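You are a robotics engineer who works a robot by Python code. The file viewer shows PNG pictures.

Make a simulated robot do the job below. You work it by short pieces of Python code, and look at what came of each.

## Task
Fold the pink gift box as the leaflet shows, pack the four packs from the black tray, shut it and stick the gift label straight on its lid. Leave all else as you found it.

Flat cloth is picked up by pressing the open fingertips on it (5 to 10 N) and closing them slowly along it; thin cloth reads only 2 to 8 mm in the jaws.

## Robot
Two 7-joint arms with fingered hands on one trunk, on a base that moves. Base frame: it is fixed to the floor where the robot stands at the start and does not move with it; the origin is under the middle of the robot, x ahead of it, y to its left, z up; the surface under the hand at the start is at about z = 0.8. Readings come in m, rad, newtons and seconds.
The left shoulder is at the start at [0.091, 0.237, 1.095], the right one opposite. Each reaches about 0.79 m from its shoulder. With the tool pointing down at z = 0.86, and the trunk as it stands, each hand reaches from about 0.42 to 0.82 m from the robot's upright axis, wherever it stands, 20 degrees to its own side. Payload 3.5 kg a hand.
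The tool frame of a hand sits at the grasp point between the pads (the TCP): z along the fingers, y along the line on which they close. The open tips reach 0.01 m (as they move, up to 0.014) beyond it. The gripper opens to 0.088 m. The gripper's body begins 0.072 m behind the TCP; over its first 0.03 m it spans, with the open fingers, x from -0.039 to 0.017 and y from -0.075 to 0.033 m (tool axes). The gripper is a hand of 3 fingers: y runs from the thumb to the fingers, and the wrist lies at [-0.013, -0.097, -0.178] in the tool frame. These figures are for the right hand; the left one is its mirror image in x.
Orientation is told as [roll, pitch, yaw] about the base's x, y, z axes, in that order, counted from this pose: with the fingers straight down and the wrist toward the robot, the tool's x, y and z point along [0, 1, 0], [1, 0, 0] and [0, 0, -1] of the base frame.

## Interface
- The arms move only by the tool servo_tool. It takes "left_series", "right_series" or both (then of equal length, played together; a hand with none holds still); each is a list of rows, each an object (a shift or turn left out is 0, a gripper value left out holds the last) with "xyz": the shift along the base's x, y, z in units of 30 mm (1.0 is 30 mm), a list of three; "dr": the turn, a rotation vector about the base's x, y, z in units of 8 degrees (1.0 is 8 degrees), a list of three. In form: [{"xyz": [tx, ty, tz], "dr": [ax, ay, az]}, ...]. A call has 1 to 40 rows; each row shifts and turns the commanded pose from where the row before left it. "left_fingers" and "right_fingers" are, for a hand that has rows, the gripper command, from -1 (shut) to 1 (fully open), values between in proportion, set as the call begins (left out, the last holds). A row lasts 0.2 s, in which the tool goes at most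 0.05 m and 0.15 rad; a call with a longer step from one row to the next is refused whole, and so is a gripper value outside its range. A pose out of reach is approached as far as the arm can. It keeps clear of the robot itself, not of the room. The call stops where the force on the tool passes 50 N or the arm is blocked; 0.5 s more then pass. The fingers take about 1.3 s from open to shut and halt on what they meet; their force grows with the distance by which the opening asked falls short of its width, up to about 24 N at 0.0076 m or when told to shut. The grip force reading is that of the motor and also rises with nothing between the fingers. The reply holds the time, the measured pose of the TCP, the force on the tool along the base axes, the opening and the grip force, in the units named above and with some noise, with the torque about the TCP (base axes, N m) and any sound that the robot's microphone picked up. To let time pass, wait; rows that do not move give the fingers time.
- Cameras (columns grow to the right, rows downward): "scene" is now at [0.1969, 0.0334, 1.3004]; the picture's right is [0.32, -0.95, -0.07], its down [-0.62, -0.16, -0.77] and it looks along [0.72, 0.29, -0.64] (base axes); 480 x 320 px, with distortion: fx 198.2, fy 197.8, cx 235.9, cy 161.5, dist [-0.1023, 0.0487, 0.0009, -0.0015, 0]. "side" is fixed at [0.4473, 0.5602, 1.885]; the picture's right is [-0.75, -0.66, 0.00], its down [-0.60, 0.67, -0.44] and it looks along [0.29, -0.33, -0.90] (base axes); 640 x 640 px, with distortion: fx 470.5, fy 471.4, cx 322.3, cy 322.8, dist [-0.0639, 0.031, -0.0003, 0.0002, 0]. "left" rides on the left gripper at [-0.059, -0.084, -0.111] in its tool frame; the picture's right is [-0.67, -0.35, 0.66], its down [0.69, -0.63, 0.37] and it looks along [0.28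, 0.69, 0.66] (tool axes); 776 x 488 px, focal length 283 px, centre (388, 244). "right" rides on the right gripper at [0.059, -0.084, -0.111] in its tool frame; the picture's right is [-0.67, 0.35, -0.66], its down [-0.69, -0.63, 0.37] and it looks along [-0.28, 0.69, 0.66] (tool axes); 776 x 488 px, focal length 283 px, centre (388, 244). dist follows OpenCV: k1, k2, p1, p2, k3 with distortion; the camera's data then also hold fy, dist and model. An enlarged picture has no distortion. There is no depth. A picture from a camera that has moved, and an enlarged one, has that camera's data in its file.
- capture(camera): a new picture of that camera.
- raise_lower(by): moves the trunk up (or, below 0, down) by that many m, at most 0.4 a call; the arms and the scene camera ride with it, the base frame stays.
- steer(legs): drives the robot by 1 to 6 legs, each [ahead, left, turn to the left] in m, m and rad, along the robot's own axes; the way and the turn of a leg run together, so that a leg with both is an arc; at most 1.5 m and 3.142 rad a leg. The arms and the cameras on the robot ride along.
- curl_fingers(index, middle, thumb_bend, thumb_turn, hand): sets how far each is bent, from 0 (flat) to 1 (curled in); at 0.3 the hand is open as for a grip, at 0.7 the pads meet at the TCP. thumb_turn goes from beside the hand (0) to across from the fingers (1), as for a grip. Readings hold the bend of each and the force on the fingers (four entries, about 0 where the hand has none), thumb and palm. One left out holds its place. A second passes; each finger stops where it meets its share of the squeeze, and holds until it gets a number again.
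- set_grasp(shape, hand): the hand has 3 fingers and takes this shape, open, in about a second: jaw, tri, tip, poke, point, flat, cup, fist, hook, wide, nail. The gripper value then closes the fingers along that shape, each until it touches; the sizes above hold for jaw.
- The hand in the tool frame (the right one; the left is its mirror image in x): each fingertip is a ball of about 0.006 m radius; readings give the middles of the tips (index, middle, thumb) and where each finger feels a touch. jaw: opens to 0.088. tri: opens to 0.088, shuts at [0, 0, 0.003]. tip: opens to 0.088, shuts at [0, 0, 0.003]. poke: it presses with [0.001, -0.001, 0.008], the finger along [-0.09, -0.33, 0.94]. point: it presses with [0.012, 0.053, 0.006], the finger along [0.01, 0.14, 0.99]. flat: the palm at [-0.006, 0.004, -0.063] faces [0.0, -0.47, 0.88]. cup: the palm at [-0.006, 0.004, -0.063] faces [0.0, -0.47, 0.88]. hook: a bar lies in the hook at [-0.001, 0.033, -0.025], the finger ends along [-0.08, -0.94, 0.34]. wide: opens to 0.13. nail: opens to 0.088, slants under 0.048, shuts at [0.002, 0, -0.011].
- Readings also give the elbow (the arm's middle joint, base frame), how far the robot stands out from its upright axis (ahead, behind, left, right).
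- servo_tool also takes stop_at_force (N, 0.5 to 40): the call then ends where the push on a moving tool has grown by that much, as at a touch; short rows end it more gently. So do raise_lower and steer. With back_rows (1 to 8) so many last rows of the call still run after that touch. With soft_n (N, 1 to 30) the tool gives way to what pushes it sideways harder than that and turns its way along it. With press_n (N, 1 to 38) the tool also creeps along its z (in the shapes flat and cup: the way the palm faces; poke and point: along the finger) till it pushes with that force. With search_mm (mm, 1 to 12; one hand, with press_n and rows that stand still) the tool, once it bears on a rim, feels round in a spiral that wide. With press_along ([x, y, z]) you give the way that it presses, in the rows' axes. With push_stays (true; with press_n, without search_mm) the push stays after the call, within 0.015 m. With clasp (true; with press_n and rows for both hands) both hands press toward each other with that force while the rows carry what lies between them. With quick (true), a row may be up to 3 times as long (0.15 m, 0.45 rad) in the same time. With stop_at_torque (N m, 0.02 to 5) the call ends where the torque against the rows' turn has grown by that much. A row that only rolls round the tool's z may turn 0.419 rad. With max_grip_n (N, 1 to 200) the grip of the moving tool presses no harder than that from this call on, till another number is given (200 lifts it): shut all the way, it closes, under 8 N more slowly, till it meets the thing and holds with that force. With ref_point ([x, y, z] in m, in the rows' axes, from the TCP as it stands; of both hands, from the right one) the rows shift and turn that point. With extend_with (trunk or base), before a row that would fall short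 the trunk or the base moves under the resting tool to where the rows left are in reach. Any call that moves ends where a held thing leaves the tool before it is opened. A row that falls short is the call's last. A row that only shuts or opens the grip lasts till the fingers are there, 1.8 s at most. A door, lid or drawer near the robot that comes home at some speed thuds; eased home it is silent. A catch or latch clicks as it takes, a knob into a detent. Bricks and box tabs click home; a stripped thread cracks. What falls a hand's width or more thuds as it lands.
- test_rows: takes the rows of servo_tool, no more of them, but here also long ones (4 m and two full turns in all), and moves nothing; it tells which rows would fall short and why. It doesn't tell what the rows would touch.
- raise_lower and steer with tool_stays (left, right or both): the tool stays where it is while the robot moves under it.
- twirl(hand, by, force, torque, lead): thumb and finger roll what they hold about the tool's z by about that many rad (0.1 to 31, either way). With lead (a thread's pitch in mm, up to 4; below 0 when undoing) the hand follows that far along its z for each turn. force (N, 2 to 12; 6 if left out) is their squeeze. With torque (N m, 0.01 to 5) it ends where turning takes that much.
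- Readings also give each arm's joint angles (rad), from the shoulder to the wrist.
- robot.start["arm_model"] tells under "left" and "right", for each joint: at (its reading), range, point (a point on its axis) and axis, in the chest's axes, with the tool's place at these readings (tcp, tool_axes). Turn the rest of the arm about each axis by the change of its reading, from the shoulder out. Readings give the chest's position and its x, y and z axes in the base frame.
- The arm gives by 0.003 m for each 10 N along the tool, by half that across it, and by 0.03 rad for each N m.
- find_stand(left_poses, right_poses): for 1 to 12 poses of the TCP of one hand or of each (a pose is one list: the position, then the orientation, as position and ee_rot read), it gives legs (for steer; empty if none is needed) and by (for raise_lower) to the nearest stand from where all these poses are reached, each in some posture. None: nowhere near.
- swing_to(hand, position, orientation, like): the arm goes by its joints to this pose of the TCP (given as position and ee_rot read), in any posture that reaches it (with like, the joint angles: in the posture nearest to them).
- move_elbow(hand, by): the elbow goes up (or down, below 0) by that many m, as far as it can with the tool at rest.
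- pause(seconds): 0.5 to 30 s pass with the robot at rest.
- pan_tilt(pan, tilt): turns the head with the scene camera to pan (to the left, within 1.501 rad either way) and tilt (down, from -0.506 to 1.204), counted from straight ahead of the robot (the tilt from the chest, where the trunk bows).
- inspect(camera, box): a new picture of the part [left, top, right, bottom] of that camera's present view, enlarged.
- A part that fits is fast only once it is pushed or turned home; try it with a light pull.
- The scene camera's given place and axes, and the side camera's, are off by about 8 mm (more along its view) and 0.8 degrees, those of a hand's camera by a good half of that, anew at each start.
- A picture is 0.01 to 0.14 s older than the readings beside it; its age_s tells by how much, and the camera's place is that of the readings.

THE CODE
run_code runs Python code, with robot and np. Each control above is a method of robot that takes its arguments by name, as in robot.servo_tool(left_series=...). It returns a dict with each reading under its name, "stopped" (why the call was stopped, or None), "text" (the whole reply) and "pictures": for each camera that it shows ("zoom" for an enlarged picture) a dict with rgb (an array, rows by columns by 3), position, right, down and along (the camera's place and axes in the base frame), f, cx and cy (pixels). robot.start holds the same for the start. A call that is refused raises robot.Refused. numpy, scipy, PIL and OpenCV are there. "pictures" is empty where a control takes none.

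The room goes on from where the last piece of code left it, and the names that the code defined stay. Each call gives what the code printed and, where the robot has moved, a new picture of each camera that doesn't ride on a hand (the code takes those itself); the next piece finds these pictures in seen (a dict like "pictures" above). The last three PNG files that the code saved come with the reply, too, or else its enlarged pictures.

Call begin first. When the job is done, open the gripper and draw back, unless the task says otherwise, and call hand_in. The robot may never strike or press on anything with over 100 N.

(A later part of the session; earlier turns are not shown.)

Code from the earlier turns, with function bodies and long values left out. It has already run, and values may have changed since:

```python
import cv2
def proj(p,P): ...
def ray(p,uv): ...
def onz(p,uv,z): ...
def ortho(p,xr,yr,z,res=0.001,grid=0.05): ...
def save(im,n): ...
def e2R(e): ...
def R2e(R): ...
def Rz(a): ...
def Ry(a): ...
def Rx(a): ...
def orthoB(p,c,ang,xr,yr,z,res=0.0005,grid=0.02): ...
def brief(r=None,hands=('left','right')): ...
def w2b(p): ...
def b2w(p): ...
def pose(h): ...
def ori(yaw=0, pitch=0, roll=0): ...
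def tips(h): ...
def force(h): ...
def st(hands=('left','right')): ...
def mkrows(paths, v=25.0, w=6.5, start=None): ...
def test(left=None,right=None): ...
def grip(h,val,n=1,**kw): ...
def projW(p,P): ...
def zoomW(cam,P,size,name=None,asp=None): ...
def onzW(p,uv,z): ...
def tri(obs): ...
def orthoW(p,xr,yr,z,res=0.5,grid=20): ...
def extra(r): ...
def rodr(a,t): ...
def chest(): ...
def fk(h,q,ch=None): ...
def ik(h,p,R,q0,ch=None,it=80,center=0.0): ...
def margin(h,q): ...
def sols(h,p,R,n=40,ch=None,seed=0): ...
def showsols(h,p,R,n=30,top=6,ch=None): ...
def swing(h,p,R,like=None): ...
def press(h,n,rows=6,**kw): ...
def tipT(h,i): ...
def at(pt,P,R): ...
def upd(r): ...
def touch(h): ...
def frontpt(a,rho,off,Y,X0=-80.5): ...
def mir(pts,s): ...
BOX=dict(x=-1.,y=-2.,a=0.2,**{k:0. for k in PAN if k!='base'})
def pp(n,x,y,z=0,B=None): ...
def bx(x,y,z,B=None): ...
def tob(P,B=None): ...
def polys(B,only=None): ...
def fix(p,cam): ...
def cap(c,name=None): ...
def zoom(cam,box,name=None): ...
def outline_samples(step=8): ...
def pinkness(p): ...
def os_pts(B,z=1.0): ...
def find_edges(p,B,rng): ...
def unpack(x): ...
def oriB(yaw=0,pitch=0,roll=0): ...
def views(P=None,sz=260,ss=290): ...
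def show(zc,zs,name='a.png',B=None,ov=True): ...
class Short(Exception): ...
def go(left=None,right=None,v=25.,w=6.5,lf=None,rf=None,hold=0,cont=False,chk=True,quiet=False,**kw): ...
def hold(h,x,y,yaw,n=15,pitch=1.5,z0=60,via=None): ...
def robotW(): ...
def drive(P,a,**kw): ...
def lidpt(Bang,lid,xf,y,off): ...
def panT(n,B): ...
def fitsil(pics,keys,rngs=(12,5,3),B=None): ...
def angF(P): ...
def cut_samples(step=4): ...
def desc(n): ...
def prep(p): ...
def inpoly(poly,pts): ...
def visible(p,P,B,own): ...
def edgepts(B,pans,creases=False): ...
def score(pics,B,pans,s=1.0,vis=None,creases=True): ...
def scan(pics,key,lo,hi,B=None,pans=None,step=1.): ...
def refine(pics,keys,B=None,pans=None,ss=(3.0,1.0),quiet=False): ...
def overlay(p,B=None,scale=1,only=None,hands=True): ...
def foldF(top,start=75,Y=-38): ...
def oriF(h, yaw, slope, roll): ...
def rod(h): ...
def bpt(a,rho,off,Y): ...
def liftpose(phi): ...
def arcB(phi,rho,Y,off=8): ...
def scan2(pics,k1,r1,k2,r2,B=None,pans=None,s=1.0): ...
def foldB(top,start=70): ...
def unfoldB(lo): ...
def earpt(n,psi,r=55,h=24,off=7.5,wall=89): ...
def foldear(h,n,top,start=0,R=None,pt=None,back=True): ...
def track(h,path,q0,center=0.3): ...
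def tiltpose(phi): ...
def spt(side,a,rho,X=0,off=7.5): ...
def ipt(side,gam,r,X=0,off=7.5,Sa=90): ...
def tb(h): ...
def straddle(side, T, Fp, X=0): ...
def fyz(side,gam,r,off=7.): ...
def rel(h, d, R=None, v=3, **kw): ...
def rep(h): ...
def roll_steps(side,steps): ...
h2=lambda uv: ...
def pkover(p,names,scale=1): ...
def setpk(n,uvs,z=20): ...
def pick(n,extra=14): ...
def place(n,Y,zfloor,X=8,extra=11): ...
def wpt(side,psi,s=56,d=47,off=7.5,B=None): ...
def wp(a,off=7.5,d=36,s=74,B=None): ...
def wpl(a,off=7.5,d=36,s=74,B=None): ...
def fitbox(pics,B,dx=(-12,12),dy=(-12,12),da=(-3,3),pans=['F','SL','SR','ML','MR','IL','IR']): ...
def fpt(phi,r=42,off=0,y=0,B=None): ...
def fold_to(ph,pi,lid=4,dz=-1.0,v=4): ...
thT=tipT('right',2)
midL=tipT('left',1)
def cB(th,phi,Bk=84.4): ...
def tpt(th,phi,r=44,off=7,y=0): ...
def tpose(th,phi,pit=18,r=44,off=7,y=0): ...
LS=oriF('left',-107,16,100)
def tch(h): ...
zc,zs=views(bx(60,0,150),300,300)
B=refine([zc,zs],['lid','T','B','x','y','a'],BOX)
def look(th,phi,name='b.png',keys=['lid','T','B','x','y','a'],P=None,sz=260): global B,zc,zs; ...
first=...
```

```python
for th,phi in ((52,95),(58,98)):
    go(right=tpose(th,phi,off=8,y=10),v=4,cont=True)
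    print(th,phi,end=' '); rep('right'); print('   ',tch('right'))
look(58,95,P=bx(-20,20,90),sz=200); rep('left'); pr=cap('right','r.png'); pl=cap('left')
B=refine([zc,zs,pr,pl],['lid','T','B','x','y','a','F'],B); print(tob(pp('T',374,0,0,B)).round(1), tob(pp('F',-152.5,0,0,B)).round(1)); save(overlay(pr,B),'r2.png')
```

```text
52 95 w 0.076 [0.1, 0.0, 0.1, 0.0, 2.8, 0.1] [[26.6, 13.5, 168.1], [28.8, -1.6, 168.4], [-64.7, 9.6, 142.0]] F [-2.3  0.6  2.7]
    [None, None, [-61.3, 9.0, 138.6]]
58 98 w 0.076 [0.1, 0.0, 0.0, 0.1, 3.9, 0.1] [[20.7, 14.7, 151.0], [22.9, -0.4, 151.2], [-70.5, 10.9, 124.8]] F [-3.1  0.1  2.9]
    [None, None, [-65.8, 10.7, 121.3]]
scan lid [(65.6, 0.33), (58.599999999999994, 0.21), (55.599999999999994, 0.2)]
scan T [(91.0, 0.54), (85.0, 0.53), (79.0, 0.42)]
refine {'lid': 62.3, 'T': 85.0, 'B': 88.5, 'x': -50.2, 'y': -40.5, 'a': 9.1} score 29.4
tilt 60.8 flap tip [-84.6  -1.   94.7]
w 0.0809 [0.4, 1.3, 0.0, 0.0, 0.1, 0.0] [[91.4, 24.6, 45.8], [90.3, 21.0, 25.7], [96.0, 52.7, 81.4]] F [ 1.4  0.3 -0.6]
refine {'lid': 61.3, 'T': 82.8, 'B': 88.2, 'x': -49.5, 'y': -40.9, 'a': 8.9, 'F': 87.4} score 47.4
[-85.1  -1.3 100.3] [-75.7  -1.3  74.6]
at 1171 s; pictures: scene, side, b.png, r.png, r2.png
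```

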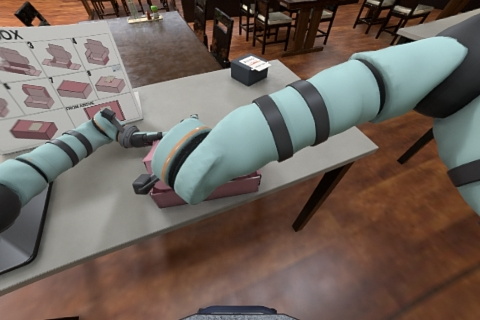

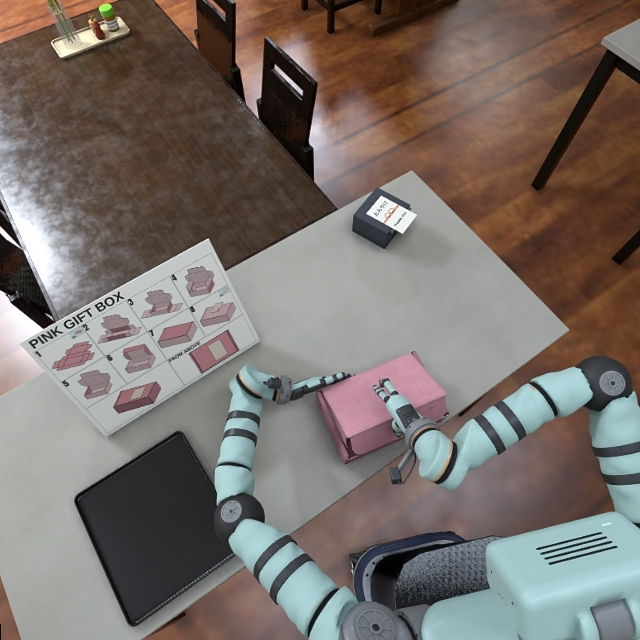

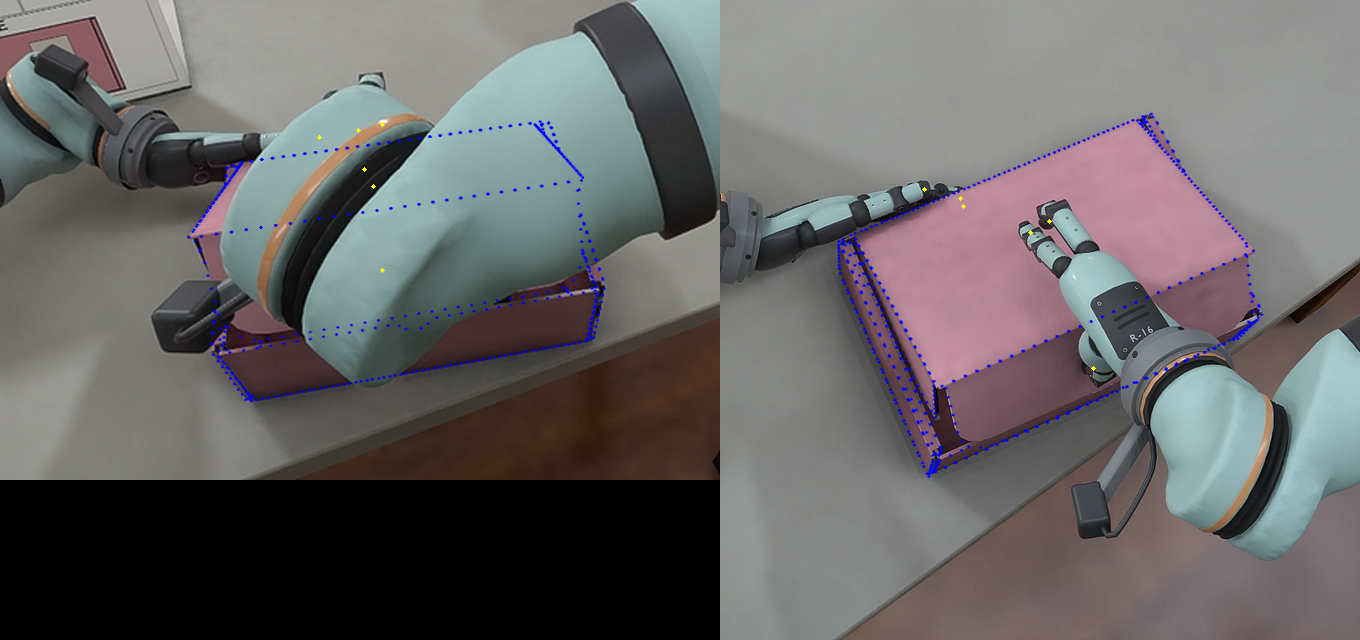

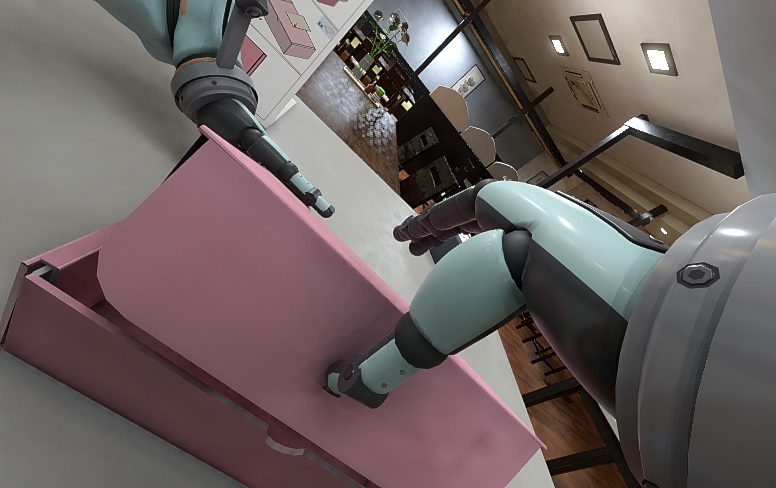

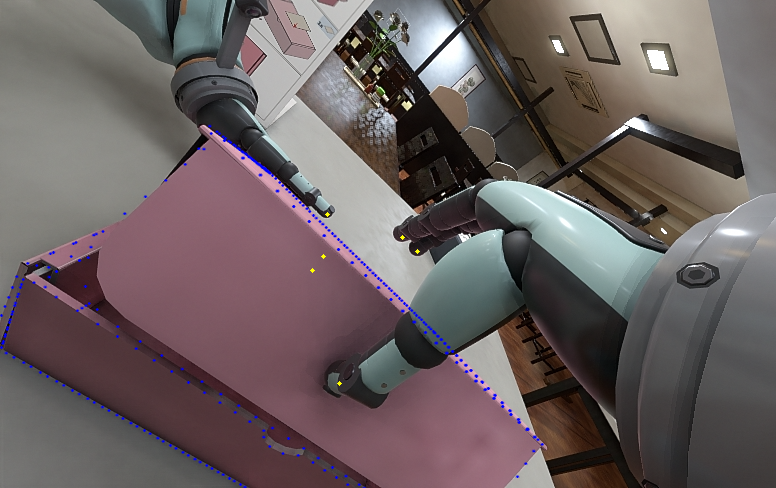

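```python
BOX.update(x=B['x'],y=B['y'],a=B['a'],F=B['F'],B=B['B'])
rel('right',[7,0,-2],v=2,hold=2); rep('right'); print(tch('right')); rep('left')
def look2(th,phi,Bk=88):
    global zc,zs,B,pr,pl
    zc,zs=views(bx(-20,20,90),200,200); pr=cap('right'); pl=cap('left')
    B=cB(th,phi,Bk)
    B=refine([zc,zs,pr,pl],['lid','B','x','y','a','F'],B)
    B=scan([zs,pr],'T',phi-15,phi+15,B,pans=['T'])
    print('tilt',round(B['lid']+B['B']-90,1),'flap tip',tob(pp('T',374,0,0,B)).round(1),'front top',tob(pp('F',-152.5,0,0,B)).round(1))
    im=overlay(pr,B).copy()
    for y in np.linspace(-90,90,13):
        u=projW(pr,pp('T',374,y,-1,B)); u=np.ravel(u); cv2.circle(im,(int(round(u[0])),int(round(u[1]))),2,(0,255,0),-1)
    save(im,'r2.png'); save(overlay(zs,B),'s2.png')
look2(60,93)
```

```text
w 0.076 [0.0, 0.0, 0.1, 0.0, 4.7, 0.0] [[21.3, 16.6, 149.4], [23.5, 1.5, 149.6], [-71.1, 11.3, 122.3]] F [-4.  -1.   2.2]
[None, None, [-65.3, 11.6, 122.0]]
w 0.0 [0.1, 3.0, 0.0, 0.0, 0.0, 0.0] [[86.3, 26.3, 46.1], [84.0, 23.2, 26.1], [90.9, 54.5, 81.6]] F [ 2.6 -0.7 -0.4]
refine {'lid': 60.0, 'B': 88.6, 'x': -49.1, 'y': -41.1, 'a': 9.3, 'F': 87.1} score 47.8
scan T [(100.0, 0.63), (83.0, 0.54), (91.0, 0.53)]
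tilt 58.6 flap tip [-74.7  -0.8  92.7] front top [-82.8  -0.8  74.5]
at 1175 s; pictures: scene, side, r2.png, s2.png
```

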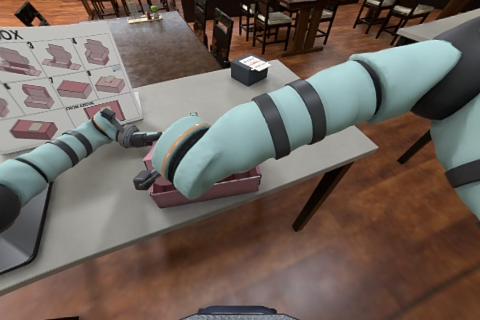

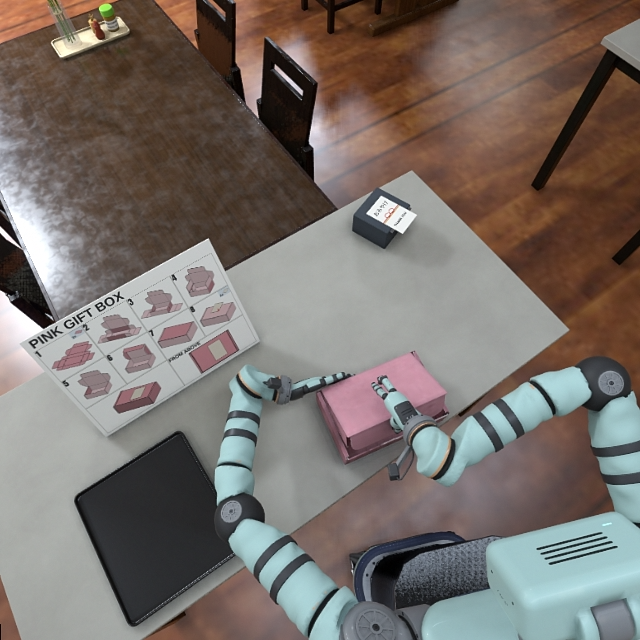

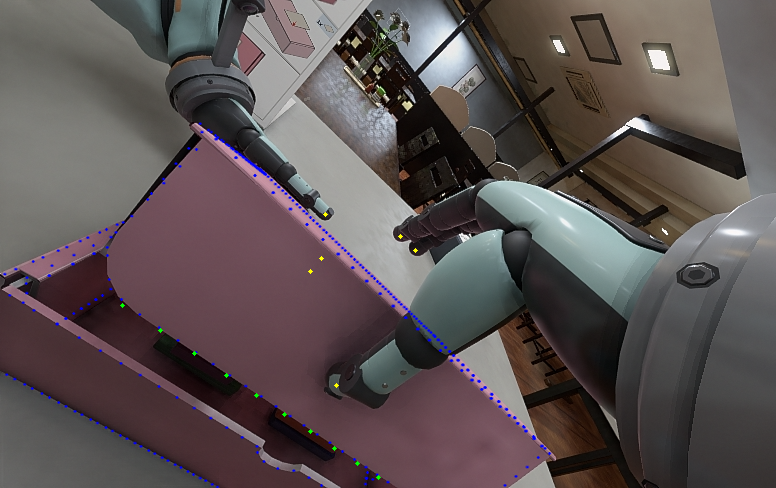

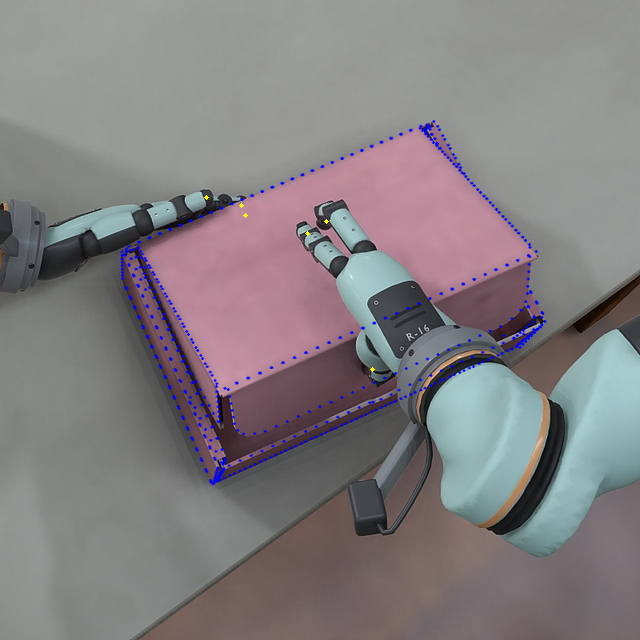

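```python
BOX.update(x=B['x'],y=B['y'],a=B['a'],F=B['F'],B=B['B'])
for d in ([-3,0,-9.3],[-2.7,0,-9.6],[-1.7,0,-7],[-1.2,0,-6]):
    rel('right',d,v=3,hold=1); rep('right')
    if np.linalg.norm(force('right'))>10: break
print(tch('right'))
look2(70,96)
```

```text
w 0.076 [0.1, 0.0, 0.0, 0.1, 3.5, 0.0] [[19.9, 15.0, 139.1], [22.0, -0.1, 139.4], [-72.4, 12.0, 112.5]] F [-3.1 -1.   1.2]
w 0.076 [0.1, 0.1, 0.0, 0.0, 3.1, 0.0] [[17.2, 16.1, 129.7], [19.2, 1.0, 130.0], [-74.0, 12.7, 102.6]] F [-2.9 -1.1  1.3]
w 0.076 [0.0, 0.1, 0.0, 0.1, 2.8, 0.0] [[15.2, 15.7, 123.4], [17.2, 0.6, 123.7], [-76.1, 12.3, 96.5]] F [-2.1  0.   0.8]
w 0.076 [0.1, 0.1, 0.0, 0.1, 2.8, 0.0] [[13.5, 15.1, 116.8], [15.6, -0.0, 117.1], [-77.8, 11.7, 89.9]] F [-2.9  0.1  1.1]
[None, None, [-73.4, 11.5, 89.3]]
refine {'lid': 73.0, 'B': 88.5, 'x': -49.5, 'y': -41.1, 'a': 9.4, 'F': 86.9} score 45.9
scan T [(102.0, 0.6), (105.0, 0.5), (97.0, 0.47)]
tilt 71.5 flap tip [-73.  -0.  57.] front top [-83.8  -0.   74.5]
at 1182 s; pictures: scene, side, r2.png, s2.png
```

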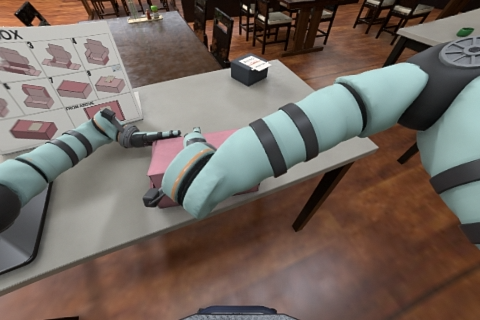

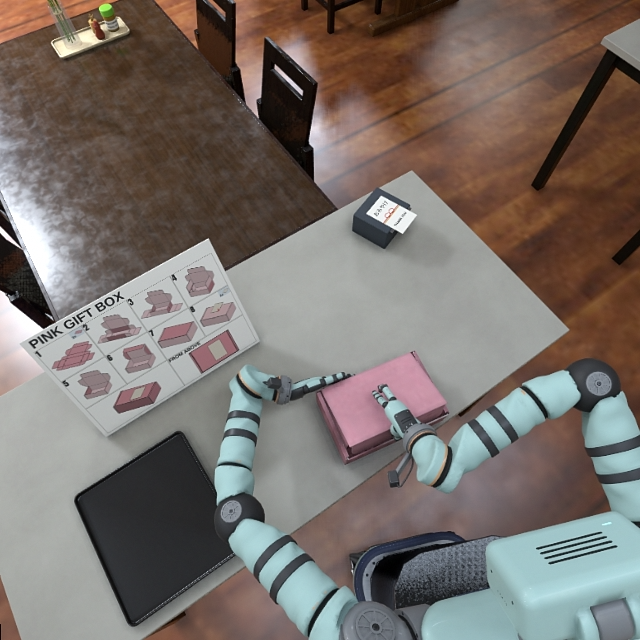

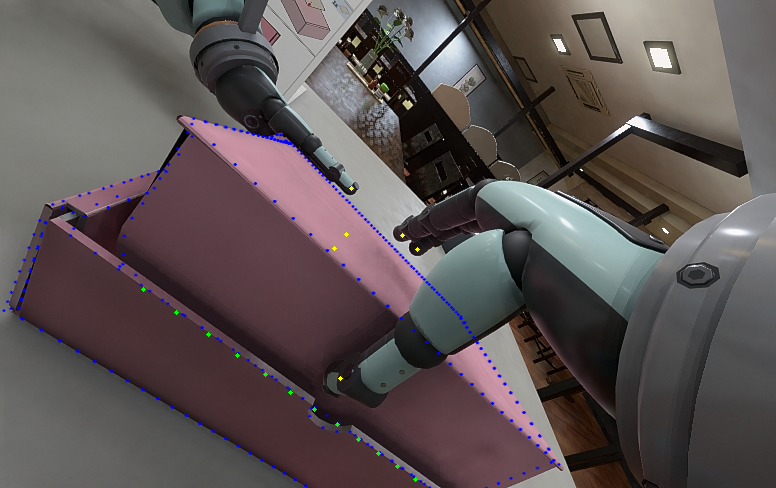

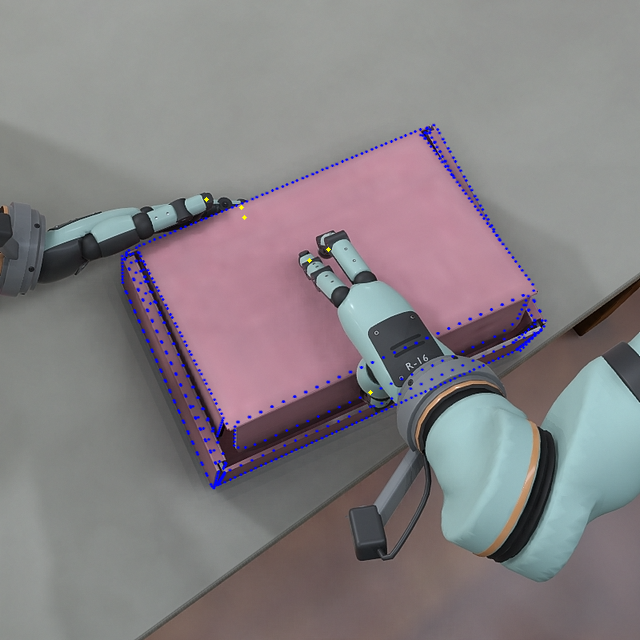

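```python
fT=(tipT('right',0)+tipT('right',1))/2; print(fT)
p,R=pose('right'); print(tob(p+R@fT))
go(right=at(fT,bx(16,7,106),oriB(0,11)),v=3,w=2); rep('right')
go(right=at(fT,bx(0,5,106),oriB(0,5)),v=4,w=3); rep('right')
go(right=at(fT,bx(-30,3,104),oriB(0,0)),v=5,w=3); rep('right')
go(right=at(fT,bx(-42,3,94),oriB(0,0)),v=3,w=3); rep('right'); print(tch('right')); rep('left')
look2(85,90)
```

```text
[-2.65 48.85  3.2 ]
[ 14.538   7.535 116.952]
w 0.076 [0.0, 0.1, 0.0, 0.0, 2.7, 0.1] [[16.1, 16.1, 105.2], [18.3, 1.0, 105.2], [-79.1, 10.9, 89.6]] F [-3.4 -0.3  1.4]
w 0.0815 [0.6, 0.6, 0.0, 0.1, 0.0, 0.1] [[-1.3, 11.7, 108.1], [1.4, -2.6, 107.7], [-98.6, 6.4, 99.3]] F [0.3 0.1 1.5]
w 0.0813 [0.3, 1.7, 0.0, 0.1, 0.0, 0.0] [[-29.4, 10.7, 103.5], [-28.9, -2.1, 104.3], [-127.3, 5.9, 105.6]] F [ 1.5 -0.4  1.9]
w 0.0816 [0.0, 2.6, 0.1, 0.0, 0.0, 0.0] [[-41.2, 9.3, 95.7], [-40.4, -5.3, 95.6], [-139.2, 4.5, 97.1]] F [1.3 1.  1.3]
[None, [-36.3, -3.8, 88.7], None]
w 0.0 [0.1, 0.0, 0.0, 0.1, 0.0, 0.0] [[84.4, 25.8, 46.0], [81.3, 23.3, 26.1], [89.4, 53.9, 81.5]] F [ 0.4  0.1 -0.7]
refine {'lid': 84.7, 'B': 88.4, 'x': -48.8, 'y': -42.2, 'a': 9.0, 'F': 82.7} score 26.9
scan T [(83.0, 0.26), (79.0, 0.24), (89.0, 0.2)]
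tilt 83.1 flap tip [-87.8  -0.6  28.2] front top [-88.7  -0.6  74. ]
at 1192 s; pictures: scene, side, r2.png, s2.png
```

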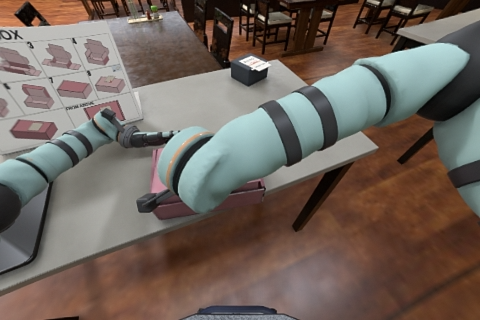

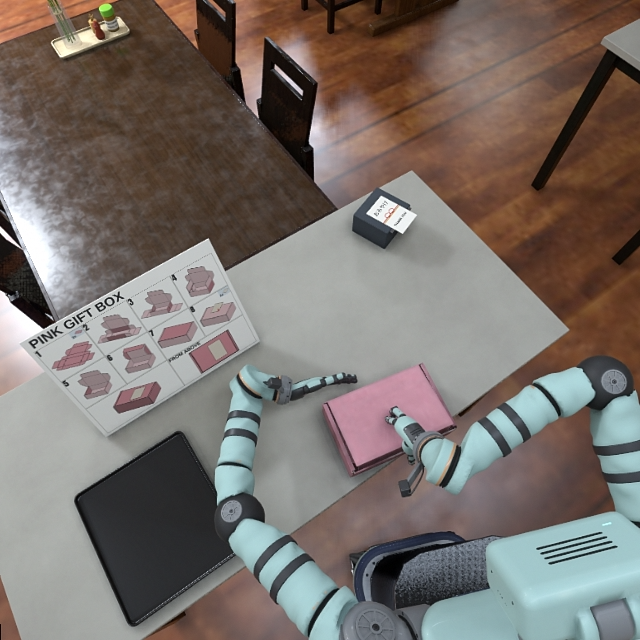

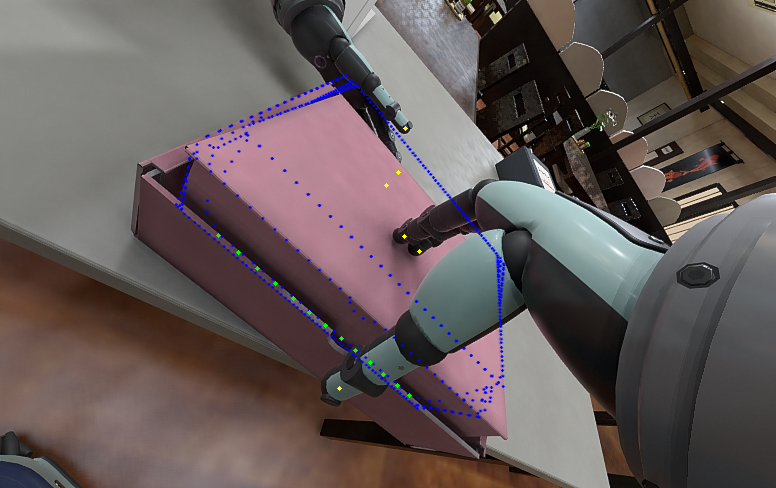

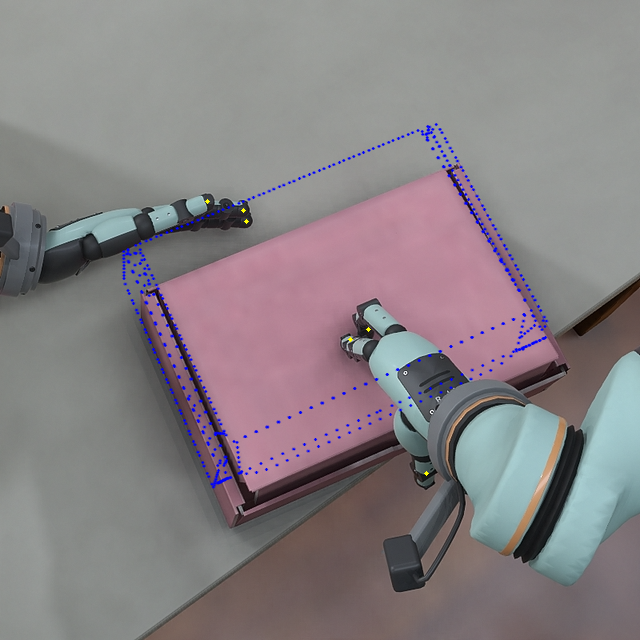

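```python
c=bx(-32,0,0)
B=dict(cB(81,92,87),x=c[0],y=c[1],F=86)
B=refine([zc,zs,pr,pl],['x','y','a'],B)
B=scan([zc,zs,pr,pl],'lid',72,95,B,pans=['lid'])
B=refine([zc,zs,pr,pl],['x','y','a','lid','B','F'],B)
save(overlay(pr,B),'r2.png'); save(overlay(zs,B),'s2.png')
n=np.array([0.942,0.335]); print('centre to edge',n@[B['x'],B['y']]+171.5)
```

```text
refine {'x': -79.4, 'y': -47.3, 'a': 8.4} score 47.6
scan lid [(84.0, 0.66), (93.0, 0.41), (80.0, 0.41)]
refine {'x': -79.0, 'y': -47.2, 'a': 8.6, 'lid': 81.5, 'B': 90.0, 'F': 87.2} score 54.4
centre to edge 81.2612286932719
at 1192 s; pictures: r2.png, s2.png
```

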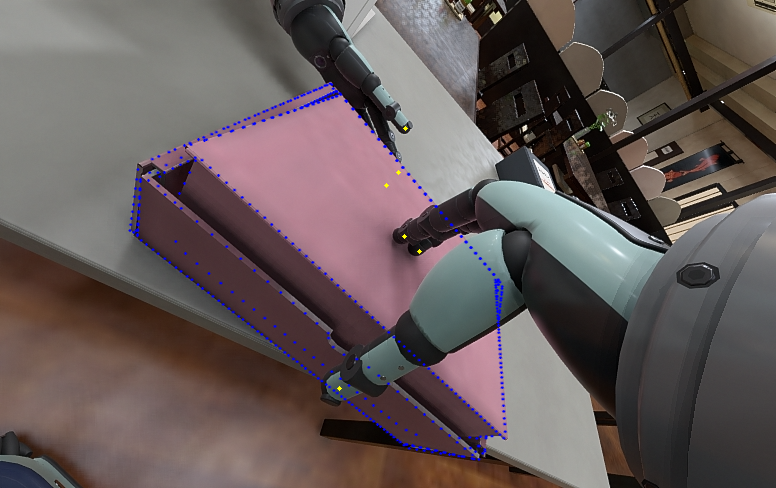

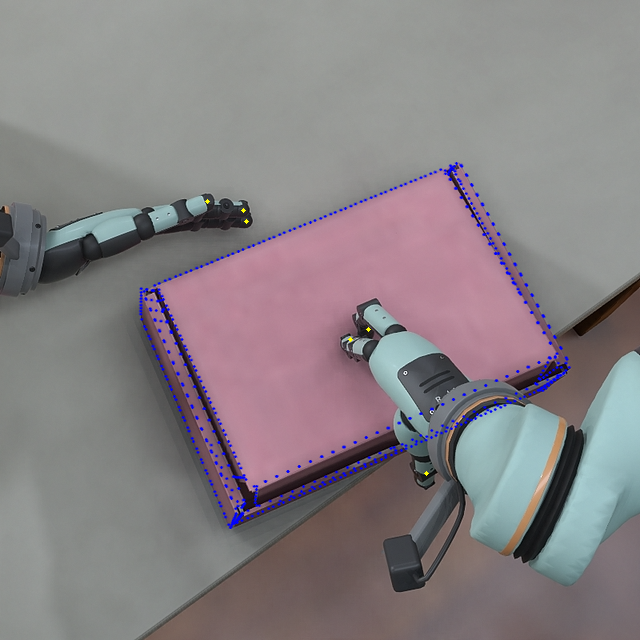

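```python
BOX.update(B)
pL,RL=pose('left')
go(left=[(pL+Rz(BOX['a'])@[12,20,10],RL),(pL+Rz(BOX['a'])@[10,150,40],RL)],v=12)
for k in range(4):
    r=rel('right',[0,0,-3.5],v=1.8,hold=1); rep('right')
    if force('right')[2]>7: break
print(tch('right'))
look2(90,90,90)
```

```text
w 0.0812 [0.0, 1.7, 0.1, 0.0, 0.0, 0.1] [[-12.5, 11.8, 91.5], [-10.6, -1.7, 91.1], [-110.4, 5.8, 92.9]] F [-0.3 -0.3  1.6]
w 0.0815 [0.0, 0.6, 0.1, 0.1, 0.0, 0.1] [[-13.1, 10.7, 89.1], [-11.3, -2.3, 88.2], [-110.9, 4.7, 90.5]] F [-0.1  0.3  0.9]
w 0.0815 [0.0, 1.7, 0.1, 0.0, 0.0, 0.0] [[-13.0, 10.8, 85.0], [-10.6, -3.3, 85.8], [-110.8, 5.0, 86.4]] F [-0.3  0.8  2.7]
w 0.081 [0.0, 1.5, 0.1, 0.0, 0.1, 0.0] [[-11.9, 11.5, 82.2], [-10.1, -1.6, 82.0], [-109.8, 5.5, 83.6]] F [0.8 0.9 1.3]
[None, [-6.6, -1.8, 76.7], None]
refine {'lid': 91.2, 'B': 89.9, 'x': -81.0, 'y': -46.9, 'a': 8.5, 'F': 89.1} score 67.1
scan T [(84.0, 0.69), (91.0, 0.59), (94.0, 0.59)]
tilt 91.1 flap tip [-82.4   0.6   4.9] front top [-82.5   0.6  74.6]
at 1203 s; pictures: scene, side, r2.png, s2.png
```

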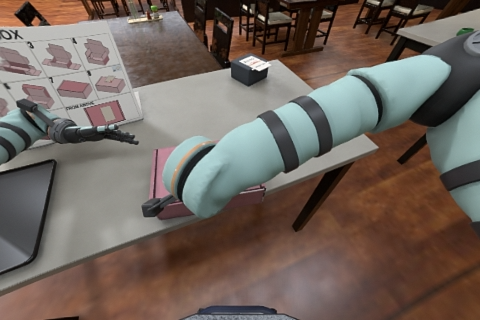

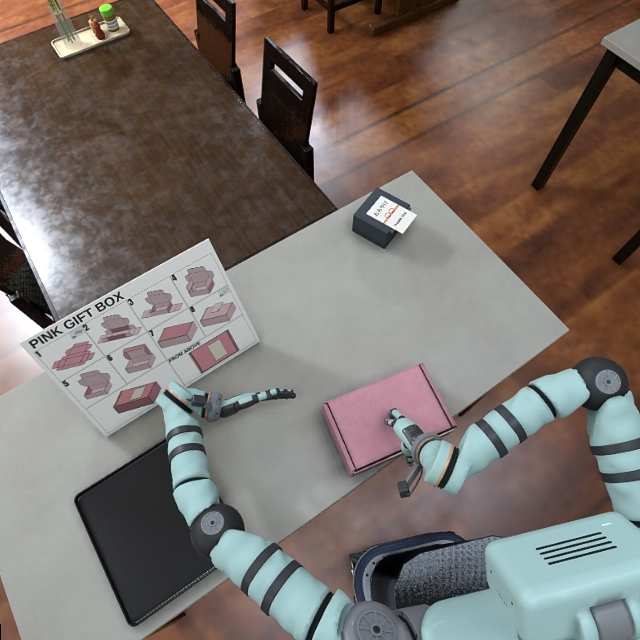

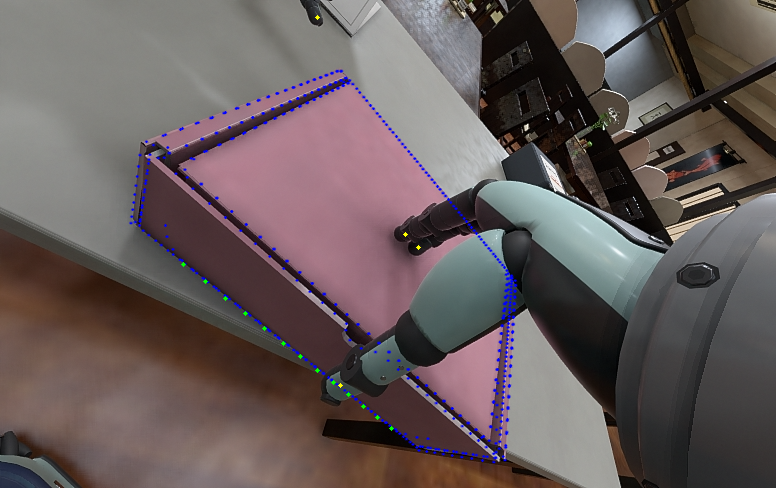

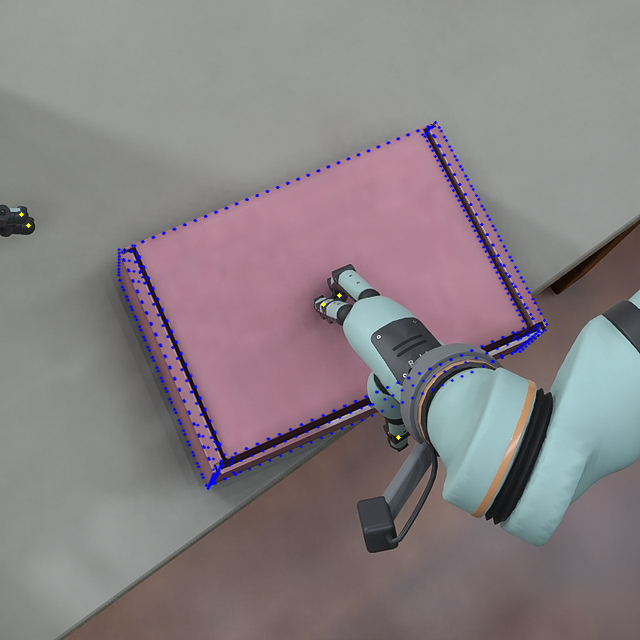

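```python
BOX.update(x=B['x'],y=B['y'],a=B['a'],F=B['F'],B=B['B'],lid=91,T=87)
go(left=at(midL,bx(30,260,130),LS),v=15)
rel('right',[0,0,-2.5],v=1.3,hold=1); rep('right')
upd(robot.pause(seconds=6)); rep('right')
for k in range(4):
    rel('right',[0,0,2.5],v=1.3,hold=2); rep('right')
rel('right',[0,0,15],v=4,hold=2); rep('right')
upd(robot.pause(seconds=2))
look2(89,88,90)
```

```text
w 0.0806 [0.0, 4.0, 0.1, 0.1, 0.0, 0.1] [[-11.0, 10.2, 78.8], [-8.6, -4.5, 78.6], [-108.8, 4.0, 80.2]] F [-0.7  0.   3.6]
w 0.0815 [0.1, 4.2, 0.1, 0.0, 0.1, 0.0] [[-11.2, 9.9, 79.4], [-9.1, -3.8, 79.8], [-109.0, 3.9, 80.5]] F [-0.4 -0.1  3.9]
w 0.0815 [0.1, 0.1, 0.0, 0.0, 0.0, 0.0] [[-10.1, 8.7, 80.8], [-8.5, -5.2, 80.0], [-107.9, 2.4, 82.8]] F [ 0.6 -1.4  0.2]
w 0.0815 [0.1, 0.0, 0.0, 0.0, 0.1, 0.1] [[-10.3, 10.4, 82.7], [-8.7, -3.5, 81.9], [-108.1, 4.1, 84.7]] F [-0.4  0.2 -0.1]
w 0.0815 [0.1, 0.1, 0.1, 0.0, 0.1, 0.1] [[-10.1, 9.5, 85.5], [-8.5, -4.4, 84.7], [-107.9, 3.2, 87.3]] F [-0.5  1.  -0.8]
w 0.0815 [0.0, 0.1, 0.0, 0.1, 0.0, 0.0] [[-11.3, 10.4, 88.9], [-9.7, -3.4, 88.1], [-109.1, 4.2, 90.7]] F [-0.9  0.  -0.9]
w 0.0815 [0.1, 0.0, 0.0, 0.0, 0.0, 0.0] [[-11.0, 9.3, 103.0], [-9.4, -4.6, 102.2], [-108.8, 3.2, 104.8]] F [0.3 0.7 0. ]
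refine {'lid': 89.9, 'B': 91.7, 'x': -79.1, 'y': -46.8, 'a': 8.6, 'F': 87.3} score 65.7
scan T [(87.0, 0.72), (95.0, 0.62), (91.0, 0.58)]
tilt 91.6 flap tip [-76.9  -0.2   3.3] front top [-81.   -0.2  74.5]
at 1223 s; pictures: scene, side, r2.png, s2.png
```

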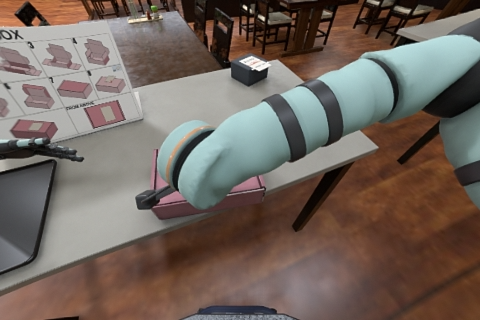

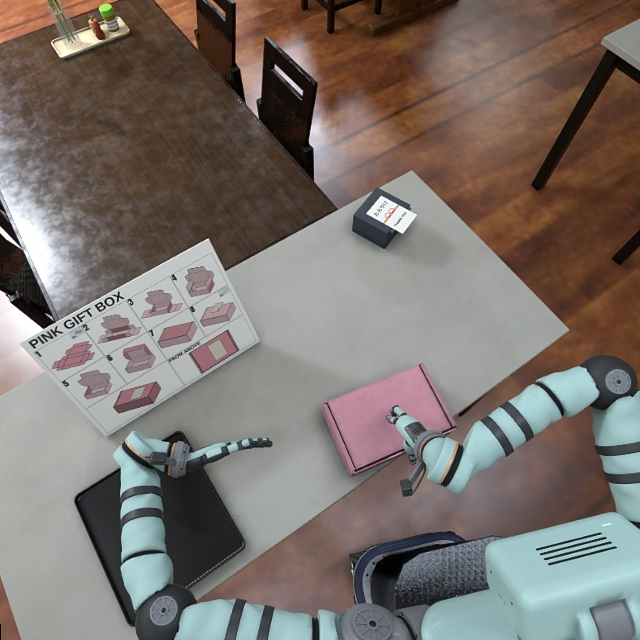

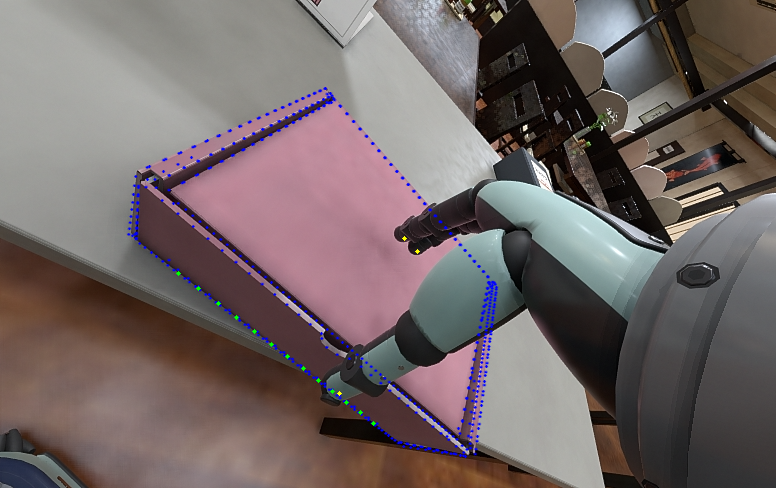

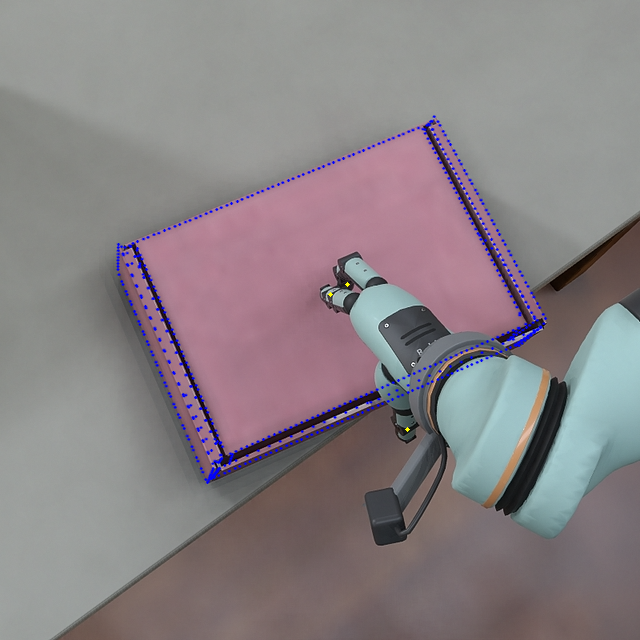

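```python
BOX.update(x=B['x'],y=B['y'],a=B['a'],F=B['F'],B=91,lid=90.5,T=87)
Rq=oriB(0,24)
path=[at(thT,bx(-102,-6,95),oriB(0,10)),at(thT,bx(-97,-6,54),Rq)]
test(right=path+[at(thT,bx(-10,-6,54),Rq)])
go(right=path,v=8,w=4); rep('right')
go(right=at(thT,bx(-50,-6,54),Rq),v=4); rep('right')
zc,zs=views(bx(20,0,50),220,220)
c=bx(39,0,0); B=refine([zs,cap('right')],['x','y','a'],dict(BOX,x=c[0],y=c[1])); show(zc,zs,'b.png',B)
```

```text
every row is in reach
right fingertips at the last pose, as now bent (base frame): [[0.595, 0.23, 0.892], [0.591, 0.216, 0.892], [0.511, 0.264, 0.854]]
w 0.0815 [0.0, 0.1, 0.1, 0.0, 0.0, 0.0] [[-6.1, -0.7, 92.2], [-4.5, -14.6, 92.1], [-96.2, -5.9, 53.8]] F [-0.7  0.7 -0.6]
w 0.0812 [0.0, 0.0, 0.1, 0.0, 0.8, 0.0] [[42.0, -1.2, 91.6], [43.5, -15.1, 91.6], [-49.6, -5.8, 53.6]] F [-1.5  0.3 -0.2]
refine {'x': -38.0, 'y': -38.4, 'a': 10.1} score 38.6
at 1231 s; pictures: scene, side, b.png
```

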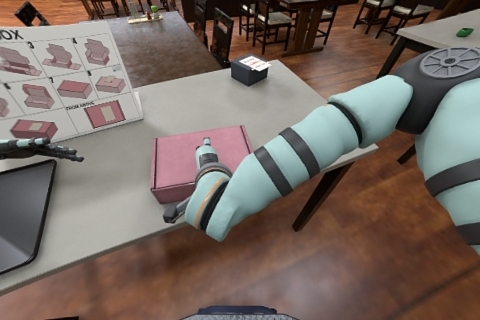

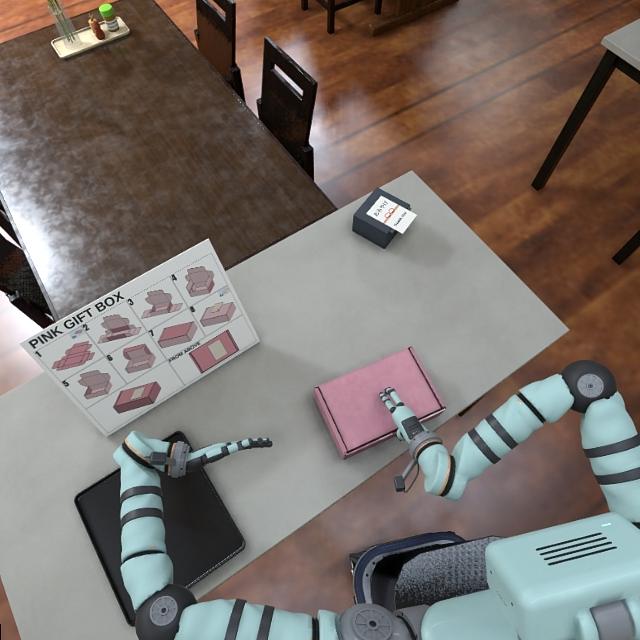

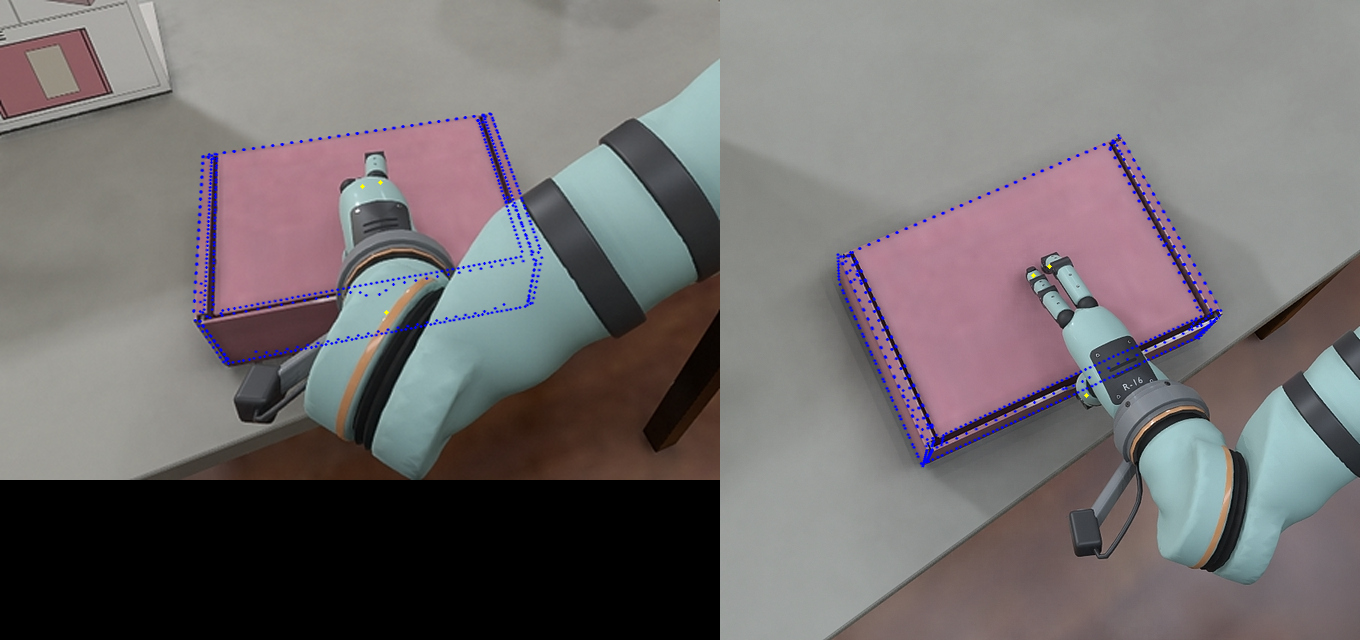

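```python
go(right=at(thT,bx(-8,-6,54),Rq),v=4); rep('right')
go(right=[at(thT,bx(-22,-6,56),Rq),at(thT,bx(-30,-10,130),Rq),at(thT,bx(0,-150,200),oriB(10,24))],v=12)
c=bx(83,3,0); B=dict(B,x=c[0],y=c[1],a=11.5)
zc,zs=views(np.r_[c[:2],50],200,200)
B=refine([zc,zs],['x','y','a'],B); B=refine([zc,zs],['x','y','a','lid','B','F'],B); BOX.update(B); show(zc,zs,'b.png',B)
D=np.array([430,-260,90.])
d1=zoomW('scene',D,110); d2=zoomW('side',D,110)
show(d1,d2,'a.png',ov=False)
pr=cap('right','r.png')
```

```text
w 0.0788 [0.0, 0.0, 0.1, 0.0, 0.7, 0.1] [[81.3, -2.2, 93.4], [82.9, -16.1, 93.3], [-5.6, -5.8, 56.8]] F [-0.  -0.7  0.5]
refine {'x': 2.7, 'y': -30.1, 'a': 12.7} score 47.0
refine {'x': 2.1, 'y': -30.2, 'a': 12.8, 'lid': 92.4, 'B': 89.7, 'F': 89.1} score 46.5
at 1241 s; pictures: scene, side, b.png, a.png, r.png
```

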